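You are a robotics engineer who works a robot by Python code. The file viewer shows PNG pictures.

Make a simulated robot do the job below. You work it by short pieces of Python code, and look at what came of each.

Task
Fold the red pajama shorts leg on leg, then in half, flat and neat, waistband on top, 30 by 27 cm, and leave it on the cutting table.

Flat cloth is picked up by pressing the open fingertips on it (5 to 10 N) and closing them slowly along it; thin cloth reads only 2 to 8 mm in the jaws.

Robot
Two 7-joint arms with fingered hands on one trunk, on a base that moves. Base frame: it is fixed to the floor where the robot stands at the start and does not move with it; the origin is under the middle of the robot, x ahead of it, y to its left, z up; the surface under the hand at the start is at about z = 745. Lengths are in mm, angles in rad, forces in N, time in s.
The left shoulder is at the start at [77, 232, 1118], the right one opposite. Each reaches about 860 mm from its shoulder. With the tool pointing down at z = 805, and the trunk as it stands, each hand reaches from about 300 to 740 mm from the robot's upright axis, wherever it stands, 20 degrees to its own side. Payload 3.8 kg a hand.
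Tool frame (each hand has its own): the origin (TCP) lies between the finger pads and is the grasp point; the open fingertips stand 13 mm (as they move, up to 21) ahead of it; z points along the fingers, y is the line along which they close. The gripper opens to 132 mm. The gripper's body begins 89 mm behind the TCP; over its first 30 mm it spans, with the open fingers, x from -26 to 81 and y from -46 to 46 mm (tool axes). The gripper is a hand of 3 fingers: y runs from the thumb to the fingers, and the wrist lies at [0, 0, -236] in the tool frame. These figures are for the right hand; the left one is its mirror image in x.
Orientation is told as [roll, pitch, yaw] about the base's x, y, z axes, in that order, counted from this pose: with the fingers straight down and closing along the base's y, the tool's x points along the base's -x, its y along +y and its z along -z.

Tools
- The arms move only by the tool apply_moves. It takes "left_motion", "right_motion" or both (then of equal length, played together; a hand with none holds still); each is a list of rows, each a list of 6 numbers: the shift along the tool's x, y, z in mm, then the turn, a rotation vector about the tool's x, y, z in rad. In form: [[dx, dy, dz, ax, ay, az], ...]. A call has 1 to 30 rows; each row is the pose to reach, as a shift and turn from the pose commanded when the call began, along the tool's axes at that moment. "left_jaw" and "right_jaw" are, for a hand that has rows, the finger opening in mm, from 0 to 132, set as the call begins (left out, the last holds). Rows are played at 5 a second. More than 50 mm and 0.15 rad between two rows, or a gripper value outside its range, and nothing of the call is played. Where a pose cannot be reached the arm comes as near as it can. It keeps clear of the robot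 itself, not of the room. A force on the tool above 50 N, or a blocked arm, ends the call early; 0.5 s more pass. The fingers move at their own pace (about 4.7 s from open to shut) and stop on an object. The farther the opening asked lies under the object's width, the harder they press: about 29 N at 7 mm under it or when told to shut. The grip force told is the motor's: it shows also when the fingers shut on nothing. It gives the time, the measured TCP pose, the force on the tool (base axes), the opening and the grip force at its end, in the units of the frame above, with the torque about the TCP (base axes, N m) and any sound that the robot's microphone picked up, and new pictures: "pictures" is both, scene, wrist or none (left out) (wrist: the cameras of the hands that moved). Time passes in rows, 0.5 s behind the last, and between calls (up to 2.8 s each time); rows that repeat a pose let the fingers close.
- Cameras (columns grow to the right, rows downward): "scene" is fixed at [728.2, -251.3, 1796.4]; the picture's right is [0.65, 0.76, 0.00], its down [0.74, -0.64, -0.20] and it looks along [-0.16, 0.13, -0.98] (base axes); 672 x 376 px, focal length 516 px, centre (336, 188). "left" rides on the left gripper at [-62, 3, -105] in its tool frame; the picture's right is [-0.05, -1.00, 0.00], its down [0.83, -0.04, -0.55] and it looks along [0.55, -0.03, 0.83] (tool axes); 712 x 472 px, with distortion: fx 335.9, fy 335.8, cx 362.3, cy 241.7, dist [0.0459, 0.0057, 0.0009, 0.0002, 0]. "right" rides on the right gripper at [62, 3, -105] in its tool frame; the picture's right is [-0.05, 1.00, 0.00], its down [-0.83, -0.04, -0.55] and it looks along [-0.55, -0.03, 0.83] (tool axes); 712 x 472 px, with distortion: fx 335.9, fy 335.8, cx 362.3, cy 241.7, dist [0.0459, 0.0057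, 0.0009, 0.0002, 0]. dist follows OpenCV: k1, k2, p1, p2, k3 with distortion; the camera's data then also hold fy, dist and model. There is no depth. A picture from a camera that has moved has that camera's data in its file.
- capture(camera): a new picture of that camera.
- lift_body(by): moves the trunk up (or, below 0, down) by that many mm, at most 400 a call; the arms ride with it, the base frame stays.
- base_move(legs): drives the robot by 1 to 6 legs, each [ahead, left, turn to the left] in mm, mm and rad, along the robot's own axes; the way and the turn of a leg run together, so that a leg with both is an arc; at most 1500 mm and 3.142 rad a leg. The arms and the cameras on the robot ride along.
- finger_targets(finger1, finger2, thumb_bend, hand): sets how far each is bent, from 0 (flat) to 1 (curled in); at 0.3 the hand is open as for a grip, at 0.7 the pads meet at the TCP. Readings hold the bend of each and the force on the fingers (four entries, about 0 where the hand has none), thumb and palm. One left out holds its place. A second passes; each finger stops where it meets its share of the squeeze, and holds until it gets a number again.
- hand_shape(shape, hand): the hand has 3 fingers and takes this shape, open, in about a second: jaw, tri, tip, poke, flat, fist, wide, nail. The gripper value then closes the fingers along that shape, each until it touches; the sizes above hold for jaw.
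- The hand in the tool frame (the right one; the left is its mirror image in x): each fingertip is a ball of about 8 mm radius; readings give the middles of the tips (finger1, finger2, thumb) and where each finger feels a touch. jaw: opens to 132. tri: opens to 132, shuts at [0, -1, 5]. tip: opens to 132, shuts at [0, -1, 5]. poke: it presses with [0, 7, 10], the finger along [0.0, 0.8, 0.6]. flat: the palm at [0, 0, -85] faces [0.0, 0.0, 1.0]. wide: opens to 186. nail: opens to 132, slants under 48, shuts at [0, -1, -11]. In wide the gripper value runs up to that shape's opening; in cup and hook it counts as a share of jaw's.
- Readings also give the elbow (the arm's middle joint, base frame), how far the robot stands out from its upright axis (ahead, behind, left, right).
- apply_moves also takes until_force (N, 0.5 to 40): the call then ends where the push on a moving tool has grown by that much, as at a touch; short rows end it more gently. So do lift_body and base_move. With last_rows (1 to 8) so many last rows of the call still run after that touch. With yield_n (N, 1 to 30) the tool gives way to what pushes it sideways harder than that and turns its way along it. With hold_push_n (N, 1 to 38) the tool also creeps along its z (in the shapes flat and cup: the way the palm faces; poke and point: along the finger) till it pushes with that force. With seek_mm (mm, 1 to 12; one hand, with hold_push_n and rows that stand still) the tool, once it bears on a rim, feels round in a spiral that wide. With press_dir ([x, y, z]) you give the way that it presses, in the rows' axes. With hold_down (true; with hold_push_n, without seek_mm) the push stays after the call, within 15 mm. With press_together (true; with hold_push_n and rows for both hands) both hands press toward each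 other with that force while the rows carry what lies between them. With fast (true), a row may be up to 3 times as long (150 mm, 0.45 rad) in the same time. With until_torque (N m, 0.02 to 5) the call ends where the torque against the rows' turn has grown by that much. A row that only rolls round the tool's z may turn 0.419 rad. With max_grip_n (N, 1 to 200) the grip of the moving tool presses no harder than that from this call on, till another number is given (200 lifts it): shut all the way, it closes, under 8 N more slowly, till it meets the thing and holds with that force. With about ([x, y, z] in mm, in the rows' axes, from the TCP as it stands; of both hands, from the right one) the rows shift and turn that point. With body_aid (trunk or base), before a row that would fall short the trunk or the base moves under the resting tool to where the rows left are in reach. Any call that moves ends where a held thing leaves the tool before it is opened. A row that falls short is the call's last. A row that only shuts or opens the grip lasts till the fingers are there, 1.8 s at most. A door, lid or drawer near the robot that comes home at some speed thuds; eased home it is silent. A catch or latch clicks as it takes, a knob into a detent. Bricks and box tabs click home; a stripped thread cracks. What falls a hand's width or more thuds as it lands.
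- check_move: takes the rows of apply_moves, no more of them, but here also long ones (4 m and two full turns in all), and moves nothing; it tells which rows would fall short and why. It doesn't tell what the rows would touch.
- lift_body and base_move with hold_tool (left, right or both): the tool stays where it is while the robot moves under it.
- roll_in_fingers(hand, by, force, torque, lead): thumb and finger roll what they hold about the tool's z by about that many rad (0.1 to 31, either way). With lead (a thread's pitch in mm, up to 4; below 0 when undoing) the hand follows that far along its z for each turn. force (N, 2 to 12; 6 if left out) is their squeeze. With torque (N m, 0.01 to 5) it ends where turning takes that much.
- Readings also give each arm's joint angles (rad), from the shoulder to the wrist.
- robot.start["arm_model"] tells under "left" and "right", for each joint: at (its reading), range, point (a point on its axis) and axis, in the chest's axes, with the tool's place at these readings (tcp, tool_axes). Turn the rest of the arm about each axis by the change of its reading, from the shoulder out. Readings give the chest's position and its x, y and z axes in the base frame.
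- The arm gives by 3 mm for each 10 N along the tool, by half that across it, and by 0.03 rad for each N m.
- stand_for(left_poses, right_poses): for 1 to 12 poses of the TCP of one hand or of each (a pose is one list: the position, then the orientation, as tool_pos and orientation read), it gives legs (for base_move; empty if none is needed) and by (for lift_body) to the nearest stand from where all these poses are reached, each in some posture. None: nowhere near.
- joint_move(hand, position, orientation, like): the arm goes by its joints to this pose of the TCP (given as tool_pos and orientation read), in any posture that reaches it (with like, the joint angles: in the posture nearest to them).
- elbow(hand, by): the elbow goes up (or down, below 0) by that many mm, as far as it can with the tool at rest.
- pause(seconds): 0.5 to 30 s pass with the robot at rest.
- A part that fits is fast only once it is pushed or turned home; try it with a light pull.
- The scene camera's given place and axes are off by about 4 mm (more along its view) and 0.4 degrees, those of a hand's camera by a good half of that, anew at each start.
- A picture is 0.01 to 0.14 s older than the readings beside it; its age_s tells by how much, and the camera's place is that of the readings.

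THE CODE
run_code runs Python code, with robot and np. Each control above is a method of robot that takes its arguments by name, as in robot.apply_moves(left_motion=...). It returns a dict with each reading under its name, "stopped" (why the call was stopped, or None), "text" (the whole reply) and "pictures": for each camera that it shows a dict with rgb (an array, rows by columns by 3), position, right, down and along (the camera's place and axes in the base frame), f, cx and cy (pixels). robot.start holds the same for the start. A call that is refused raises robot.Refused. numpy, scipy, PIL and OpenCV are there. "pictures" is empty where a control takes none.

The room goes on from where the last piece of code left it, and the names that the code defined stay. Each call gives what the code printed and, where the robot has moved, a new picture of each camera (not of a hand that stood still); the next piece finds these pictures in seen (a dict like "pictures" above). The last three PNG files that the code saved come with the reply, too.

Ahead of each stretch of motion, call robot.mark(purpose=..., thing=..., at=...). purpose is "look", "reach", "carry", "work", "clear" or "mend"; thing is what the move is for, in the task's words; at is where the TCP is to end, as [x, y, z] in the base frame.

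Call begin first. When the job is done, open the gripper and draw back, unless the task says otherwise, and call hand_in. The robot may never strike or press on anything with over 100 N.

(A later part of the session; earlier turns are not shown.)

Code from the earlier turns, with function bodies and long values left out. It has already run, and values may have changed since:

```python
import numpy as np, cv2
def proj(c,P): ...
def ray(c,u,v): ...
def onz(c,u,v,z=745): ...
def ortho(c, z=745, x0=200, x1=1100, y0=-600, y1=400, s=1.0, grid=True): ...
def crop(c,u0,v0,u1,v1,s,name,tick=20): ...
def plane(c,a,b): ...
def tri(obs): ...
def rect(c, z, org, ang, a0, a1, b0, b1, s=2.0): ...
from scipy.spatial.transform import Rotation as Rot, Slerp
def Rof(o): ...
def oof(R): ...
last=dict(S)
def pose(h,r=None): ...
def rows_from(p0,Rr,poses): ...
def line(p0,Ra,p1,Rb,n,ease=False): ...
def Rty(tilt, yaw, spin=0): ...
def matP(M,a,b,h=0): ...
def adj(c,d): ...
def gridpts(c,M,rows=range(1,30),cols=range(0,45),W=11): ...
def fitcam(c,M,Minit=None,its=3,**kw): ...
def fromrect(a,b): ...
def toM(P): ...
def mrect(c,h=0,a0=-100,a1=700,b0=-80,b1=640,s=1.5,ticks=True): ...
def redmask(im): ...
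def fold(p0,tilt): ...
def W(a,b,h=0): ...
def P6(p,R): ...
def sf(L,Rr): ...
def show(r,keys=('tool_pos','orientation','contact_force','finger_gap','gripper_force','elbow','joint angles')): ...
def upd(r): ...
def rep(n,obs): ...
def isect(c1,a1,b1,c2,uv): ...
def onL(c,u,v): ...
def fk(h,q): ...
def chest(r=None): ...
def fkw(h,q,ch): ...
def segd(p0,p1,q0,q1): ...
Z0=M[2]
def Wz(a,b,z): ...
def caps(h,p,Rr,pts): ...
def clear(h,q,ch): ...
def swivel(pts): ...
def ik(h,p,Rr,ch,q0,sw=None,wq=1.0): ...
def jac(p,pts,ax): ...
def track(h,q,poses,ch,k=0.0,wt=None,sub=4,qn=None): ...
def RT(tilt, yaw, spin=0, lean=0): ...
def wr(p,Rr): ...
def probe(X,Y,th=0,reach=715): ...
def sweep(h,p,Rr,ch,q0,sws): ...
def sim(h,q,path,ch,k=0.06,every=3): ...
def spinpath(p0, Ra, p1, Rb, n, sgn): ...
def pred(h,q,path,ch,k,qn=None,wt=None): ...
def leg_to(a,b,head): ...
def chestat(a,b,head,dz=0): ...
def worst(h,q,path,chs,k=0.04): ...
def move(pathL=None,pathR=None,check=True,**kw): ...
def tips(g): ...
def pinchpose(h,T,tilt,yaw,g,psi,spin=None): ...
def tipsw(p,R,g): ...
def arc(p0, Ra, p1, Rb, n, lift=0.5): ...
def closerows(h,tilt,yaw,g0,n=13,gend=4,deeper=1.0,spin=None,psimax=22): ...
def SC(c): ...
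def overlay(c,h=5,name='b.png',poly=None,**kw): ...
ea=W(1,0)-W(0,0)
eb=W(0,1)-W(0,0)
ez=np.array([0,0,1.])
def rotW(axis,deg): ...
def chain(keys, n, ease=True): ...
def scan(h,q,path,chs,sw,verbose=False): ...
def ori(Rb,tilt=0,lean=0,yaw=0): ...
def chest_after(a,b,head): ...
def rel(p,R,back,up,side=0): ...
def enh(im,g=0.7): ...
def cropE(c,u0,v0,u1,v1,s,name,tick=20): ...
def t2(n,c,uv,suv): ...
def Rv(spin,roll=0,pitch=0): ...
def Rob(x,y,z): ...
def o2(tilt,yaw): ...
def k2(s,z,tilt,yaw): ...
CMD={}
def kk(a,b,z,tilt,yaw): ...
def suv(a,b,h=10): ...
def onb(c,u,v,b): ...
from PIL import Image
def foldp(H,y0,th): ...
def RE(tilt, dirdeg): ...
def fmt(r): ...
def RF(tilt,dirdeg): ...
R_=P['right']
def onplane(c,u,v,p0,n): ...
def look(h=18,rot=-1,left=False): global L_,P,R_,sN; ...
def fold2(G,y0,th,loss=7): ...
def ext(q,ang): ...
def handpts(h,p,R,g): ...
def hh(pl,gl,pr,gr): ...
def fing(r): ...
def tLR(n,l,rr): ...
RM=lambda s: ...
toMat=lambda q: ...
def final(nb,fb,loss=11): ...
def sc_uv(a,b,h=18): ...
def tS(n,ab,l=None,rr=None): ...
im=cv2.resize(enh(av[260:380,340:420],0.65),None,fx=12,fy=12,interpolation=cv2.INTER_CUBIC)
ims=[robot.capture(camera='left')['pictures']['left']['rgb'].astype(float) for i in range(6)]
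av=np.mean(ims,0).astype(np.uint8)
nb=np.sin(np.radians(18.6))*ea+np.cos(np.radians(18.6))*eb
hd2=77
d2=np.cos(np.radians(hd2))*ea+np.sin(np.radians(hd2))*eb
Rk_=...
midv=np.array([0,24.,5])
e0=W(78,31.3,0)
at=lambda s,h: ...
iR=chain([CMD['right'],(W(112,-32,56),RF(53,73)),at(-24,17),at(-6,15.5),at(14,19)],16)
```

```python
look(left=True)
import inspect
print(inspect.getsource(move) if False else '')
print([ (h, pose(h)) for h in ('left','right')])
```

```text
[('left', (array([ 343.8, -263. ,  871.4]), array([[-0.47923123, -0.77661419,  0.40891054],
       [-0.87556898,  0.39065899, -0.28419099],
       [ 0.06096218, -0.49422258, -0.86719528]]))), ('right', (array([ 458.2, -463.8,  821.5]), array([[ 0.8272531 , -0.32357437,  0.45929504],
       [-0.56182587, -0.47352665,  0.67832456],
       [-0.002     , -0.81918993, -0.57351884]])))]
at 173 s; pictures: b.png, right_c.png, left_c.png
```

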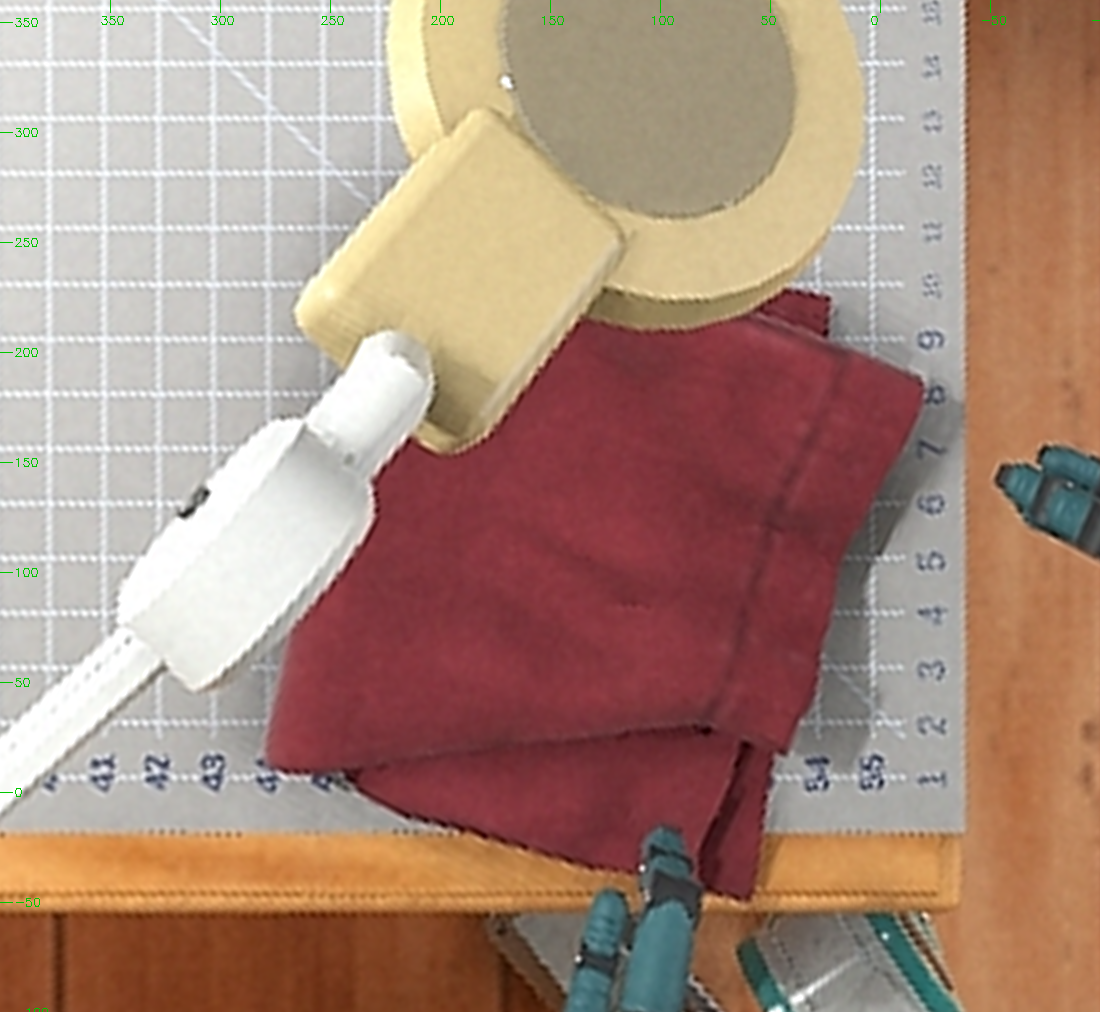

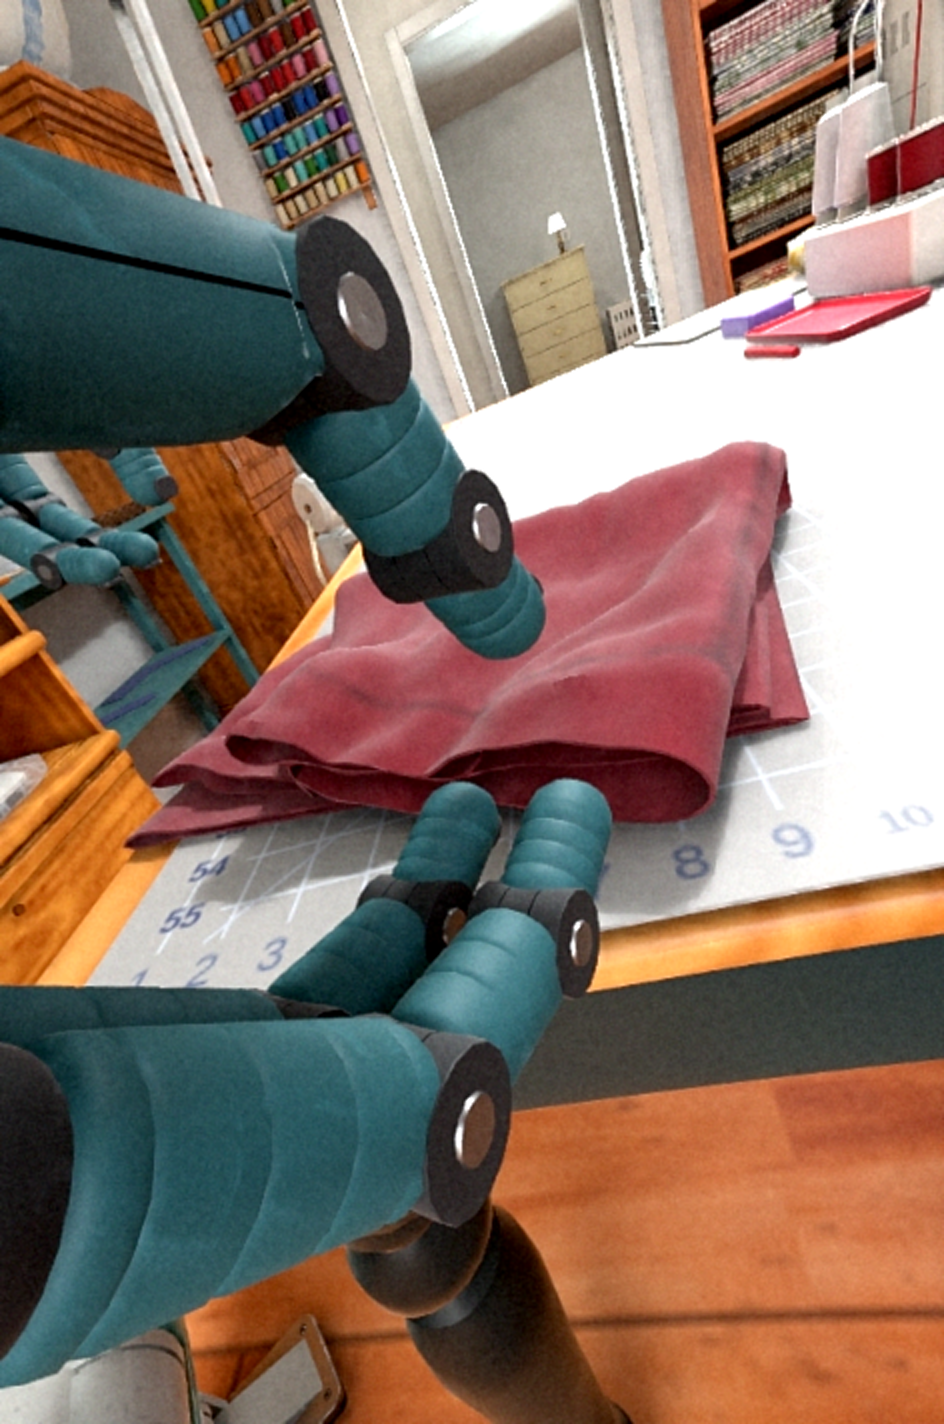

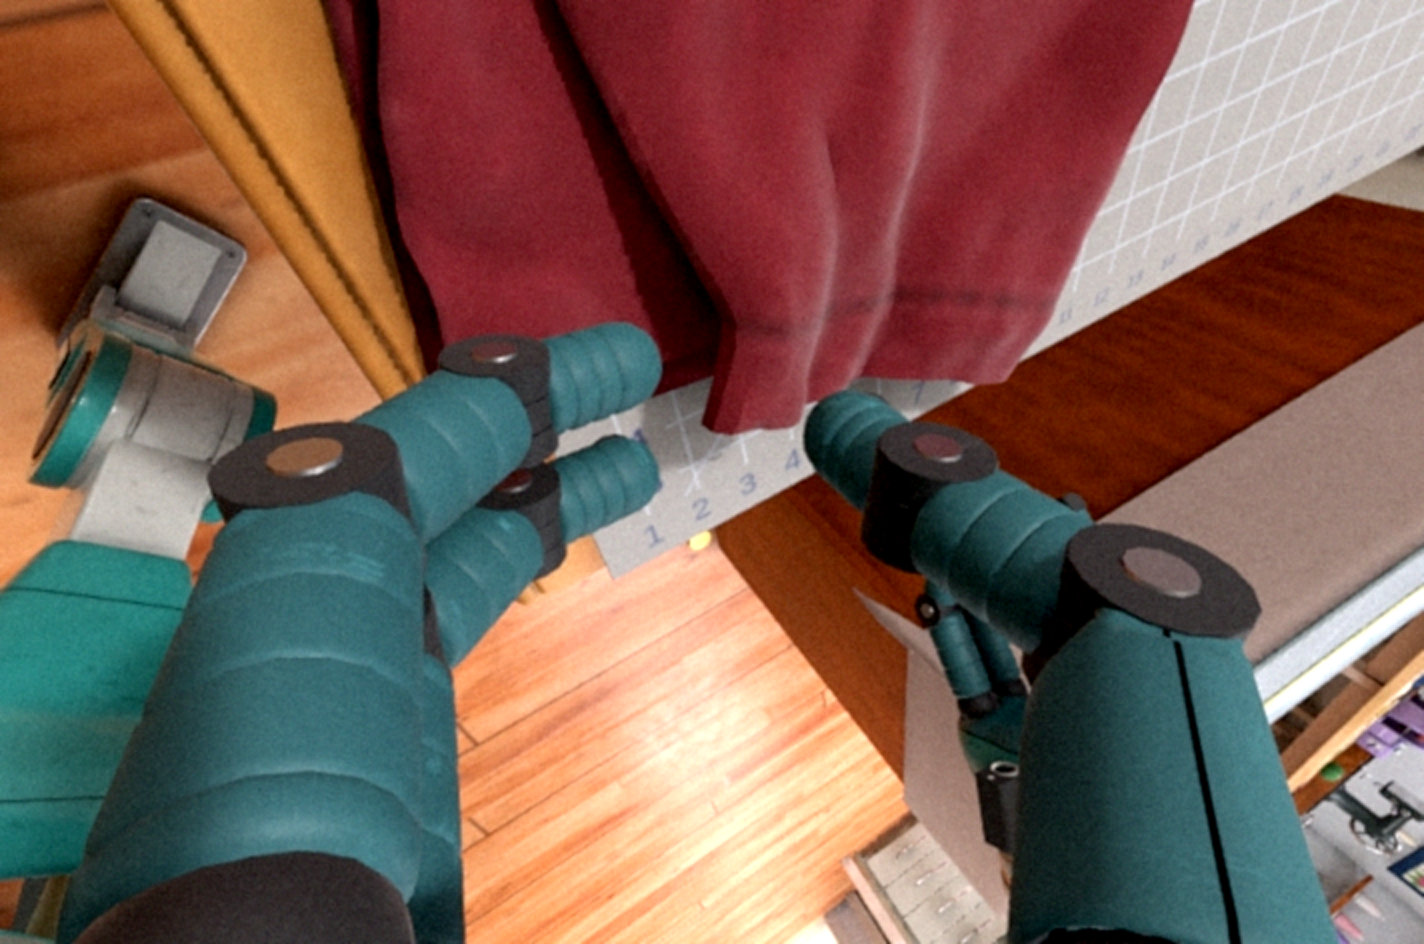

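```python
from PIL import Image
im=Image.open('right_c.png'); print(im.size)
c=im.crop((100,640,560,900)).resize((1610,910),Image.LANCZOS)
a=np.asarray(c).astype(float); a=255*(a/255)**0.65
Image.fromarray(a.astype(np.uint8)).save('crop1.png')
for p,R in iR: print(np.round(toM(p),1), np.round(R[:,2],2))
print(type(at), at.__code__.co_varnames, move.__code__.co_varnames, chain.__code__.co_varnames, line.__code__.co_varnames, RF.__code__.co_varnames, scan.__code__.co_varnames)
```

```text
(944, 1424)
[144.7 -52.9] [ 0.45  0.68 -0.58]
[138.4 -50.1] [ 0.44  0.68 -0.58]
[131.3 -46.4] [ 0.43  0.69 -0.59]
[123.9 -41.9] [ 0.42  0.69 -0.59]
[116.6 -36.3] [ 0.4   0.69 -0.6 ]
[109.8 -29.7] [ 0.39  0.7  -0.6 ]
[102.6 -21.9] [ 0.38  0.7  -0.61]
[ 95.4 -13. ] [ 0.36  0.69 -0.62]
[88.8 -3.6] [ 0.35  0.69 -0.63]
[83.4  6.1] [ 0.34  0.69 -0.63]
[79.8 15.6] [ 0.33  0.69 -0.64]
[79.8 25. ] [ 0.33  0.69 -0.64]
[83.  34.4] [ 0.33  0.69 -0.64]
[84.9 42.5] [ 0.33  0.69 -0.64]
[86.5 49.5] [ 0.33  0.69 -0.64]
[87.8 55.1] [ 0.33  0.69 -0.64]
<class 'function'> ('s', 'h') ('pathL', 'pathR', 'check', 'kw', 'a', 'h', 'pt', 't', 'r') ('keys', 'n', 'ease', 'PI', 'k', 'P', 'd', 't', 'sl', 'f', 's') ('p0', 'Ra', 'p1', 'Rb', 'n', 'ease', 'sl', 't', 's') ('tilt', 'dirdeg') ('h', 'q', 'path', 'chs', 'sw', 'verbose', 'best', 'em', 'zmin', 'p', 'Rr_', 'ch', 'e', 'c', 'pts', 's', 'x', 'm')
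at 173 s; pictures: crop1.png
```

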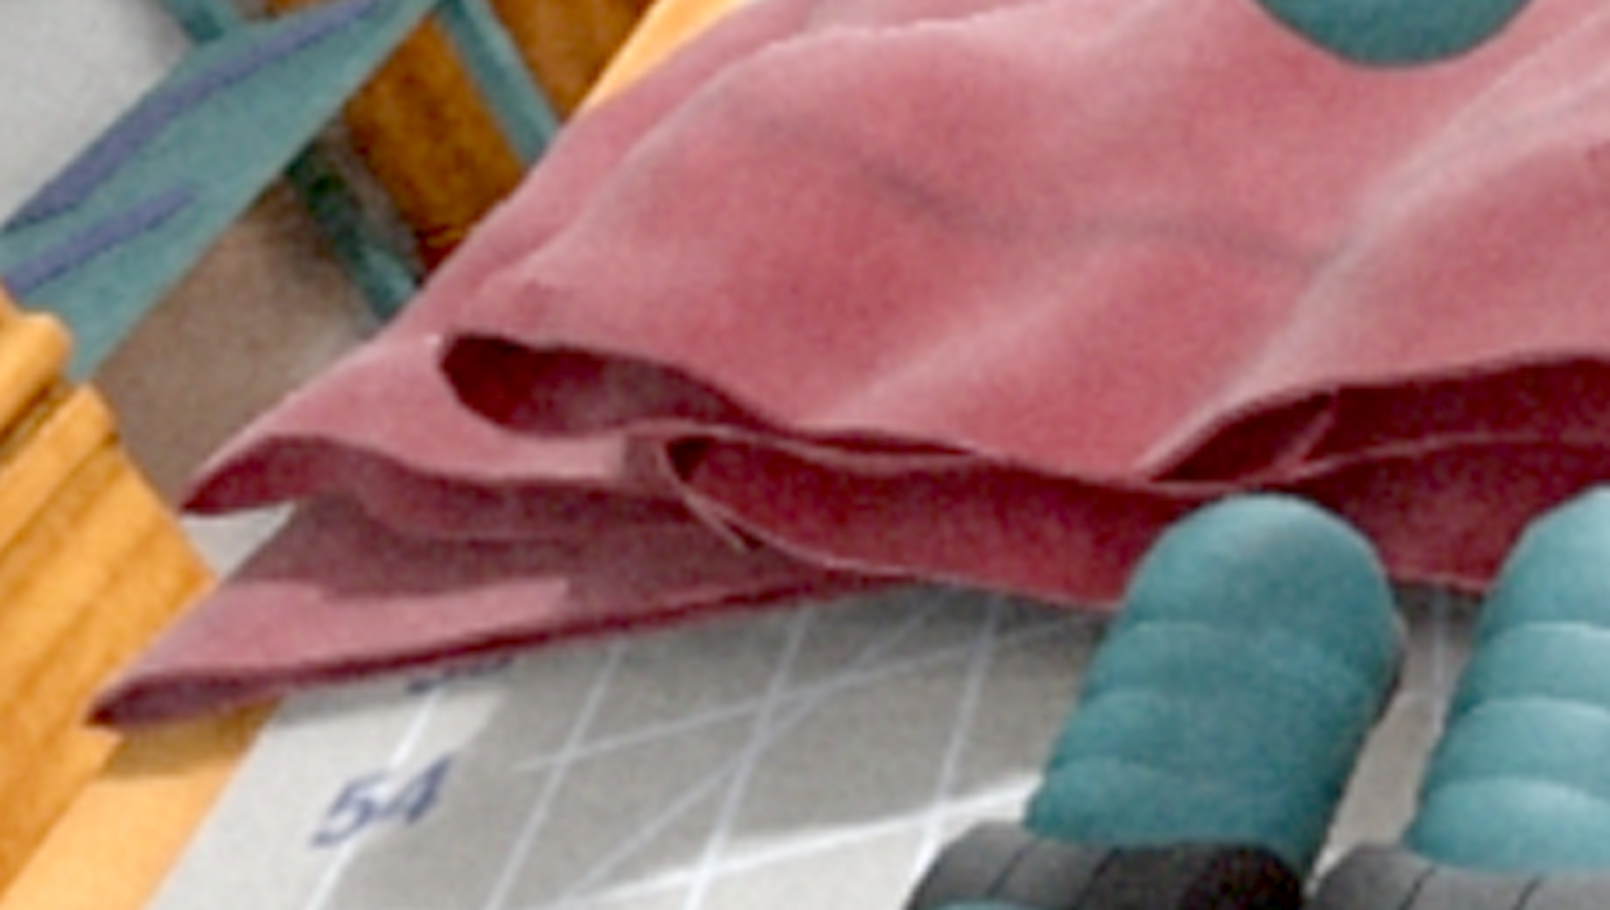

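```python
print([round(float(p[2]-Z0),1) for p,R in iR])
print(np.round(CMD['right'][0],1), np.round(pose('right')[0],1))
robot.mark(purpose='mend',thing='waistband of the red pajama shorts (tucked end)',at=[float(x) for x in iR[-1][0]])
r=move(None,iR,right_jaw=32,pictures='both')
print(r['text'] if r is not None else last['text'])
look(left=True)
```

```text
[72.4, 69.3, 65.9, 62.2, 58.4, 54.8, 50.9, 47.1, 43.6, 40.7, 38.7, 37.5, 36.8, 37.3, 38.7, 40.3]
[ 458.9 -462.5  821.4] [ 458.2 -463.8  821.5]
t 176.4 stopped None
left {'tool_pos': [343.7, -263.3, 871.2], 'orientation': [-0.518, 0.061, 1.07], 'contact_force': [-0.2, 0.3, -0.4], 'finger_gap': 27.5, 'gripper_force': 0.1, 'elbow': [203.0, 94.0, 1017.0], 'joint angles': [1.67, 0.527, -1.136, 2.199, -2.145, 1.457, 1.012]} M [ -4.8 115.3]
right {'tool_pos': [421.3, -343.0, 787.4], 'orientation': [-0.867, -0.134, 2.588], 'contact_force': [-0.7, -1.6, -0.4], 'finger_gap': 31.2, 'gripper_force': 0.1, 'elbow': [334.0, -762.0, 1095.0], 'joint angles': [0.539, 1.689, -0.822, 2.487, 0.014, -0.457, -1.688]} M [87.9 53.9]
[-36.4, -321.2, 0.458] [0.2, -304.2, 1095.2] [[0.8163, 0.4022, -0.4147], [-0.442, 0.897, 0.0], [0.372, 0.1833, 0.91]] [-395.0, 86.0]
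right swivel -116 elbowM [  91. -374.] (325, 'hand', 'head')
time_s: 176.4
left_tool_pos: [343.7, -263.3, 871.2]
left_orientation: [-0.518, 0.061, 1.07]
left_contact_force: [-0.2, 0.3, -0.4]
left_wrist_torque: [-0.07, -0.06, -0.01]
left_finger_gap: 27.5
left_gripper_force: 0.1
left_shape: jaw
left_bend: [0.62, 0.62, 0.61]
left_finger forces: [0.1, 0.0, 0.1, 0.1, 0.0, 0.0]
left_fingertips: [[-11.7, 21.3, 5.5], [12.0, 20.6, 5.0], [0.3, -23.1, 3.5]]
left_joint angles: [1.67, 0.527, -1.136, 2.199, -2.145, 1.457, 1.012]
left_elbow: [203.0, 94.0, 1017.0]
right_tool_pos: [421.3, -343.0, 787.4]
right_orientation: [-0.867, -0.134, 2.588]
right_contact_force: [-0.7, -1.6, -0.4]
right_wrist_torque: [0.2, -0.08, 0.01]
right_finger_gap: 31.2
right_gripper_force: 0.1
right_shape: jaw
right_bend: [0.6, 0.6, 0.61]
right_finger forces: [0.0, 0.1, 0.0, 0.1, 0.0, 0.1]
right_fingertips: [[12.3, 23.7, 4.9], [-12.2, 23.7, 5.4], [-0.1, -24.8, 3.7]]
right_joint angles: [0.539, 1.689, -0.822, 2.487, 0.014, -0.457, -1.688]
right_elbow: [334.0, -762.0, 1095.0]
right joints allow a turn about the tool's z of: [6.283, -1.571]
trunk travel left (down, up): [-395.0, 86.0]
robot x, y, heading: [-36.4, -321.2, 0.458]
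stands out: [460.0, 280.0, 340.0, 630.0]
chest position: [0.2, -304.2, 1095.2]
chest axes: [[0.8163, 0.4022, -0.4147], [-0.442, 0.897, 0.0], [0.372, 0.1833, 0.91]]
stops so far: 1
at 176 s; pictures: scene, right, b.png, right_c.png, left_c.png
```

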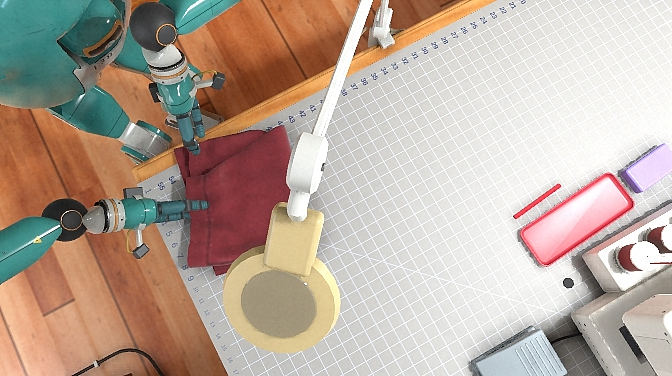

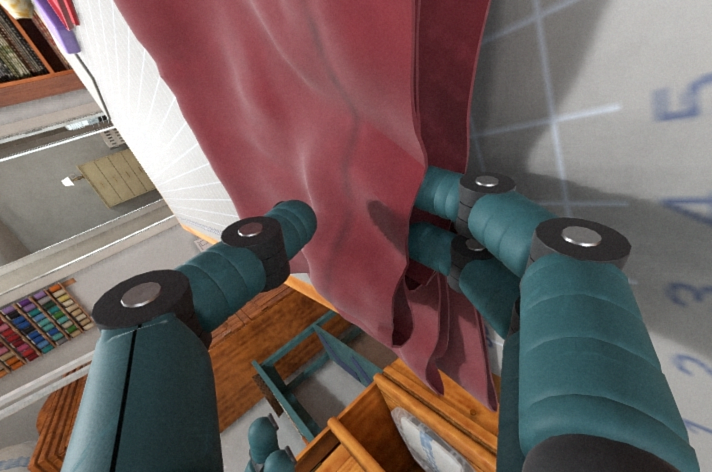

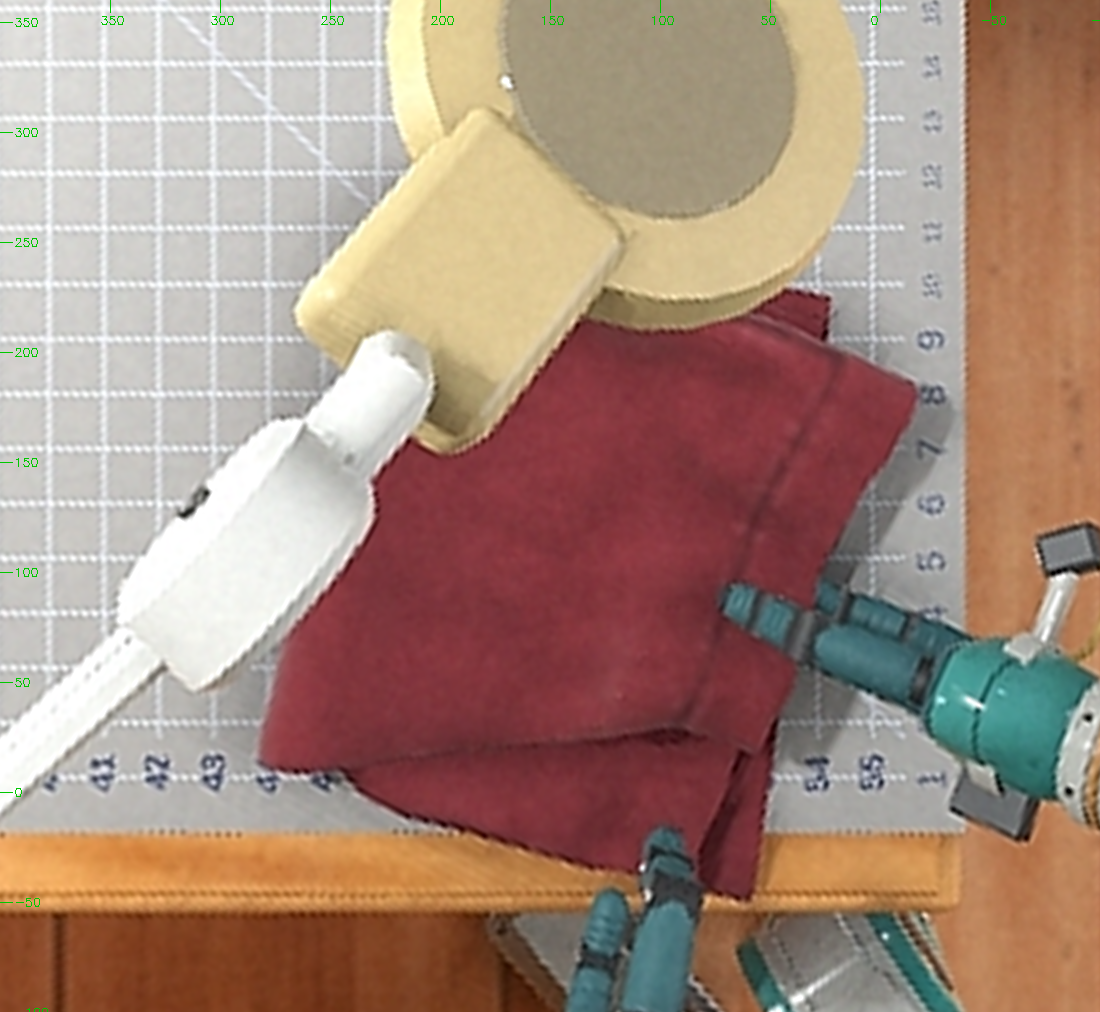

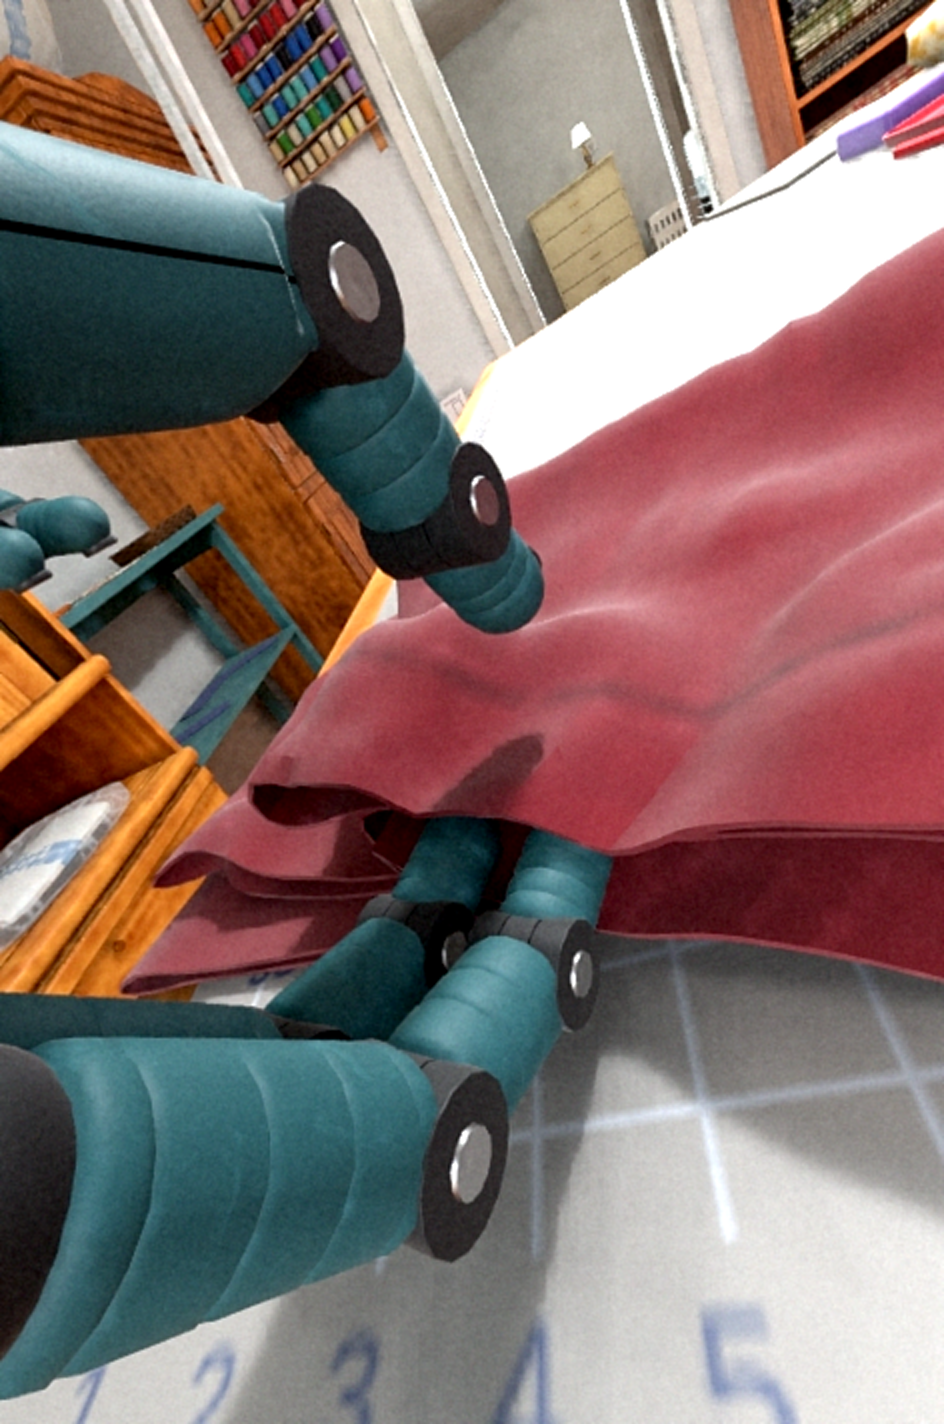

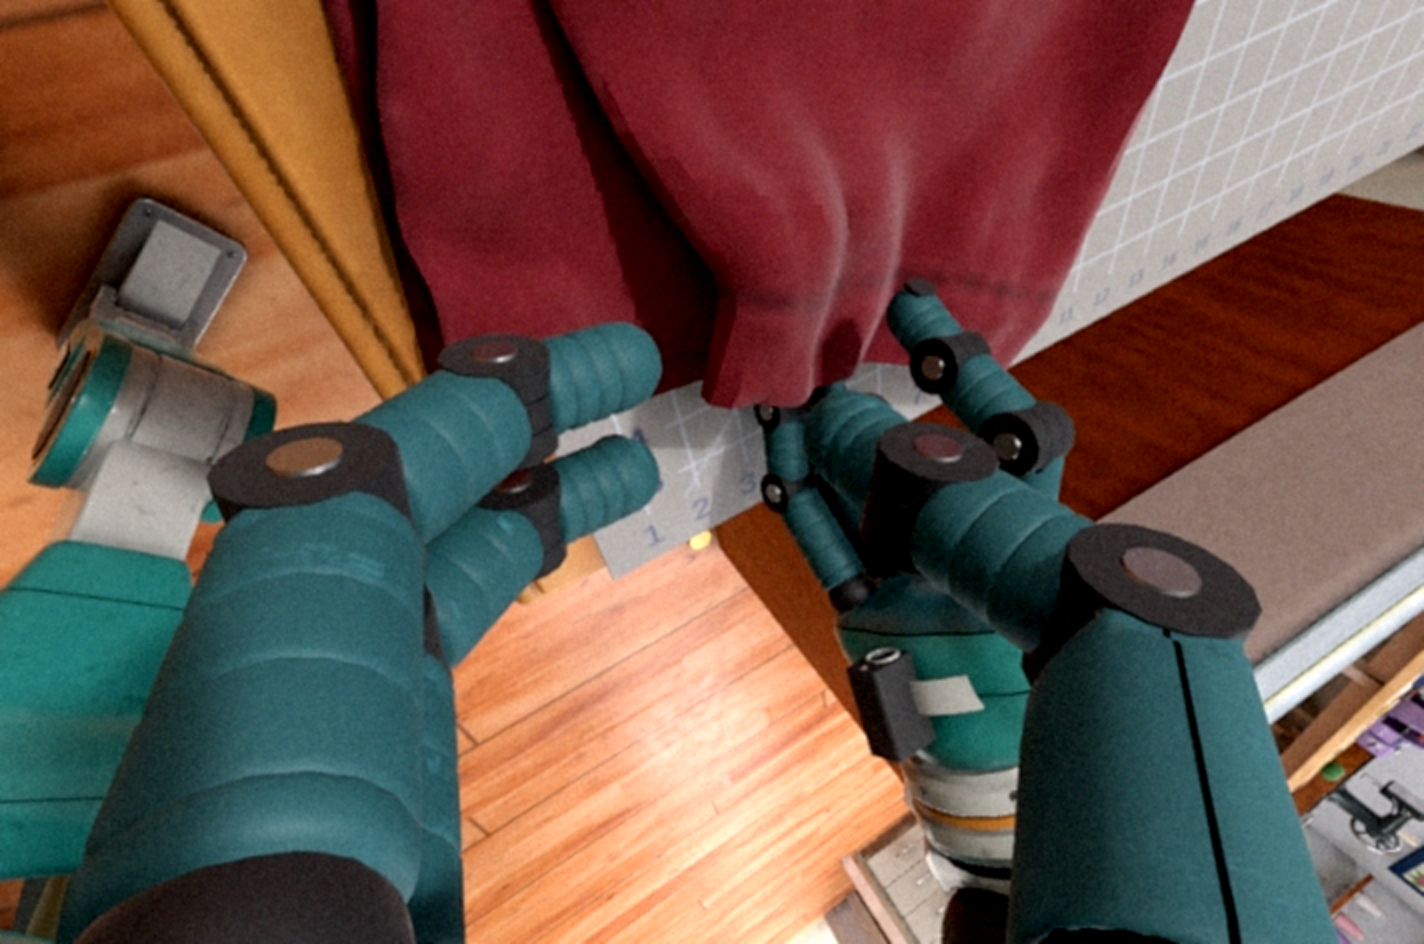

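```python
p0,R0=CMD['right']
hd=np.array([R0[0,2],R0[1,2],0.]); hd/=np.linalg.norm(hd)
print(np.round(hd,2), [np.round(toM(at(s,40)[0]),1) for s in (0,10,-10)])
p1=p0-hd*4+np.array([0,0,30.])
pth=[(p0,R0)]*7+line(p0,R0,p1,R0,7)+[(p1,R0)]
print(len(pth))
r=move(None,pth,check=True)
```

```text
[0.43 0.9  0.  ] [array([84.6, 41.4]), array([86.9, 51.2]), array([82.4, 31.7])]
15
t 180.1 stopped None
left {'tool_pos': [343.6, -263.3, 871.1], 'orientation': [-0.518, 0.061, 1.07], 'contact_force': [-0.2, 0.4, -0.4], 'finger_gap': 27.5, 'gripper_force': 0.1, 'elbow': [201.8, 94.0, 1019.1], 'joint angles': [1.667, 0.529, -1.143, 2.197, -2.147, 1.452, 1.012]} M [ -4.9 115.3]
right {'tool_pos': [420.8, -347.1, 816.4], 'orientation': [-0.864, -0.136, 2.59], 'contact_force': [-0.4, -1.1, -0.2], 'finger_gap': 31.2, 'gripper_force': 0.0, 'elbow': [251.0, -794.0, 988.0], 'joint angles': [0.017, 1.267, -0.003, 2.506, 0.824, -0.709, -2.648]} M [88.3 49.7]
[-36.4, -321.2, 0.458] [-0.3, -304.4, 1096.6] [[0.8175, 0.4028, -0.4117], [-0.442, 0.897, 0.0], [0.3693, 0.1819, 0.9113]] [-395.0, 86.0]
right swivel -84 elbowM [  17. -423.] (307, 'hand', 'head')
at 180 s; pictures: scene, right
```

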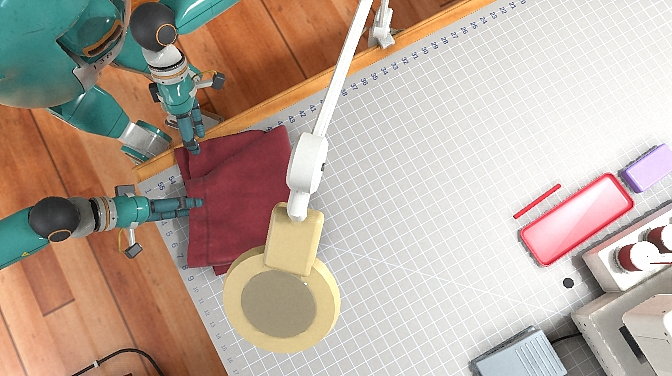

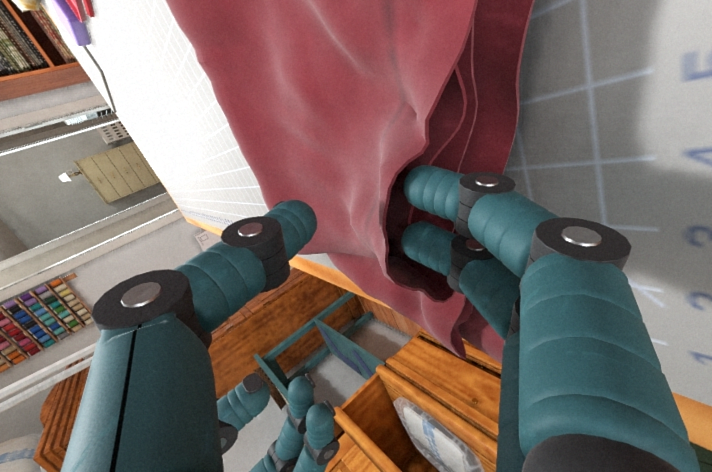

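```python
look(left=True)
im=Image.open('right_c.png')
c=im.crop((160,620,860,1080)).resize((1400,920),Image.LANCZOS)
a=np.asarray(c).astype(float); a=255*(a/255)**0.55
Image.fromarray(a.astype(np.uint8)).save('crop1.png')
Image.open('b.png').save('b2.png'); Image.open('left_c.png').save('l2.png'); Image.open('crop1.png').save('crop2.png')
```

```text
at 180 s; pictures: b2.png, l2.png, crop2.png
```

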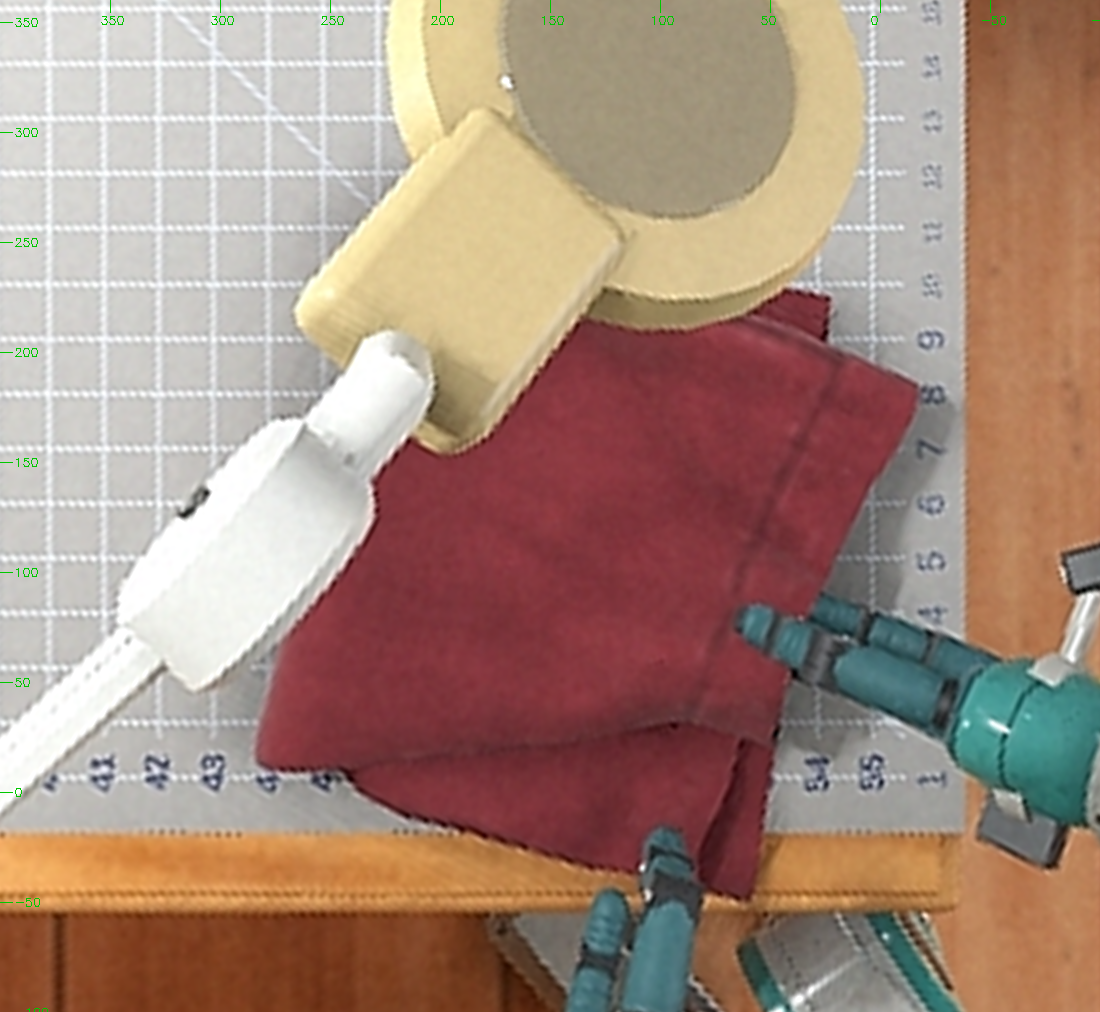

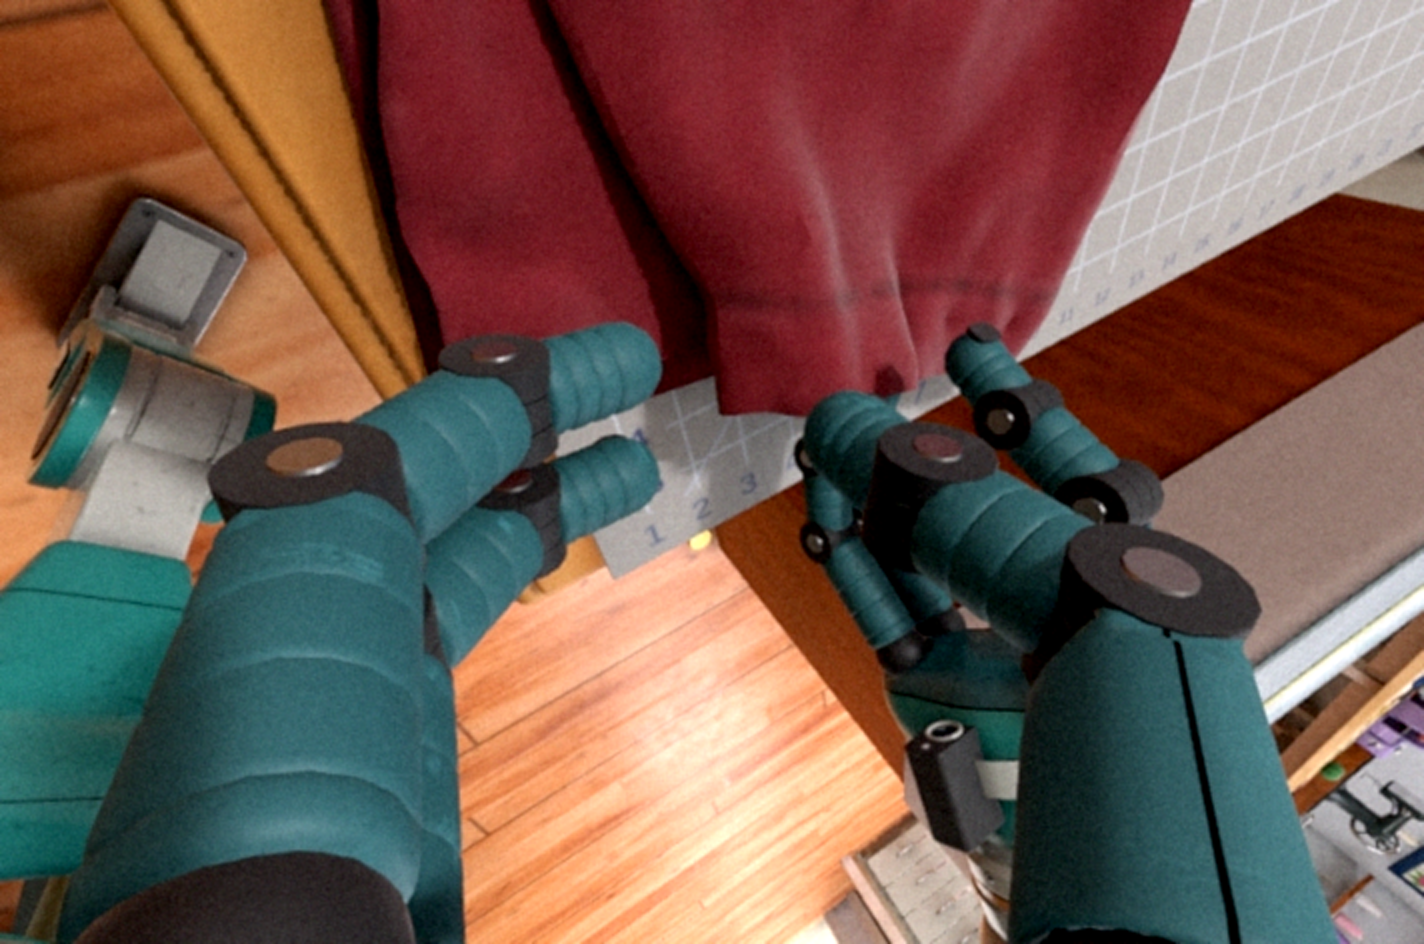

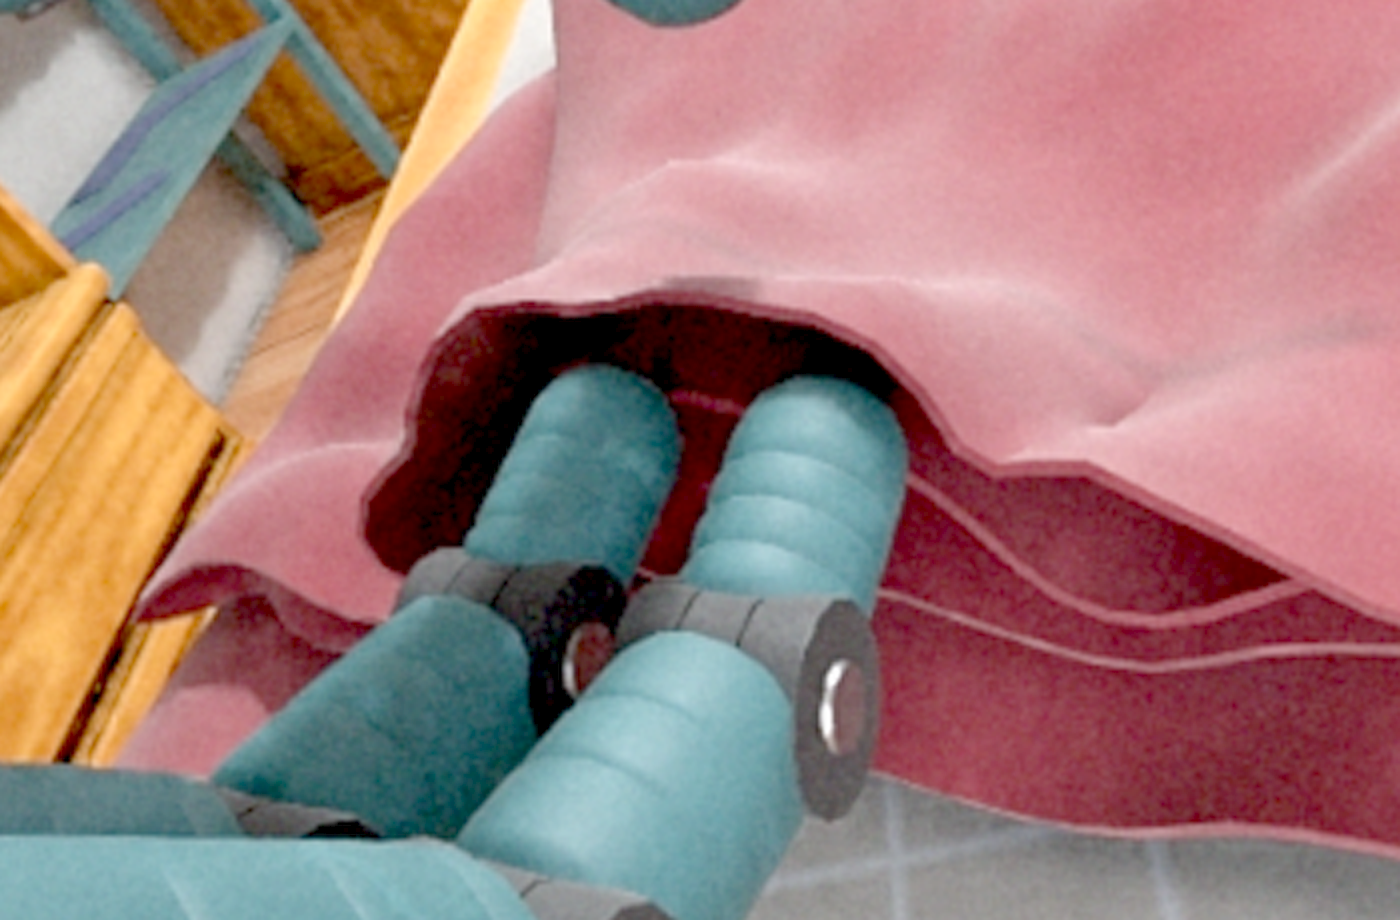

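```python
p0,R0=CMD['right']
def q_(s,h):
    p=p0+hd*s; p=p.copy(); p[2]=Z0+h; return (p,R0)
print(p0[2]-Z0)
pth=[q_(-3,69.5),q_(-8,68),q_(-14,65),q_(-20,60.5),q_(-25,55),q_(-28,49),q_(-29,44),q_(-29,41)]
robot.mark(purpose='mend',thing='waistband of the red pajama shorts (tucked end)',at=[float(x) for x in pth[-1][0]])
r=move(None,pth,pictures='none')
look(left=True)
im=Image.open('right_c.png')
c=im.crop((100,600,800,1060)).resize((1400,920),Image.LANCZOS)
a=np.asarray(c).astype(float); a=255*(a/255)**0.6
Image.open('b.png').save('b2.png'); Image.open('left_c.png').save('l2.png'); Image.fromarray(a.astype(np.uint8)).save('crop2.png')
```

```text
70.31969421008444
t 181.9 stopped None
left {'tool_pos': [343.8, -263.2, 871.3], 'orientation': [-0.518, 0.061, 1.07], 'contact_force': [-0.1, 0.3, -0.3], 'finger_gap': 27.5, 'gripper_force': 0.1, 'elbow': [203.0, 94.0, 1018.0], 'joint angles': [1.672, 0.529, -1.138, 2.199, -2.145, 1.456, 1.014]} M [ -4.7 115.4]
right {'tool_pos': [407.1, -372.8, 788.1], 'orientation': [-0.864, -0.134, 2.592], 'contact_force': [-0.5, -1.3, -0.1], 'finger_gap': 31.2, 'gripper_force': 0.1, 'elbow': [241.3, -808.9, 1025.1], 'joint angles': [-0.152, 1.37, -0.03, 2.484, 0.656, -0.499, -2.541]} M [80.4 21.7]
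[-36.4, -321.2, 0.458] [0.4, -304.3, 1095.2] [[0.8163, 0.4022, -0.4146], [-0.442, 0.897, 0.0], [0.3719, 0.1832, 0.91]] [-395.0, 86.0]
right swivel -97 elbowM [  11. -440.] (342, 'hand', 'head')
at 182 s; pictures: scene, right, b2.png, l2.png, crop2.png
```

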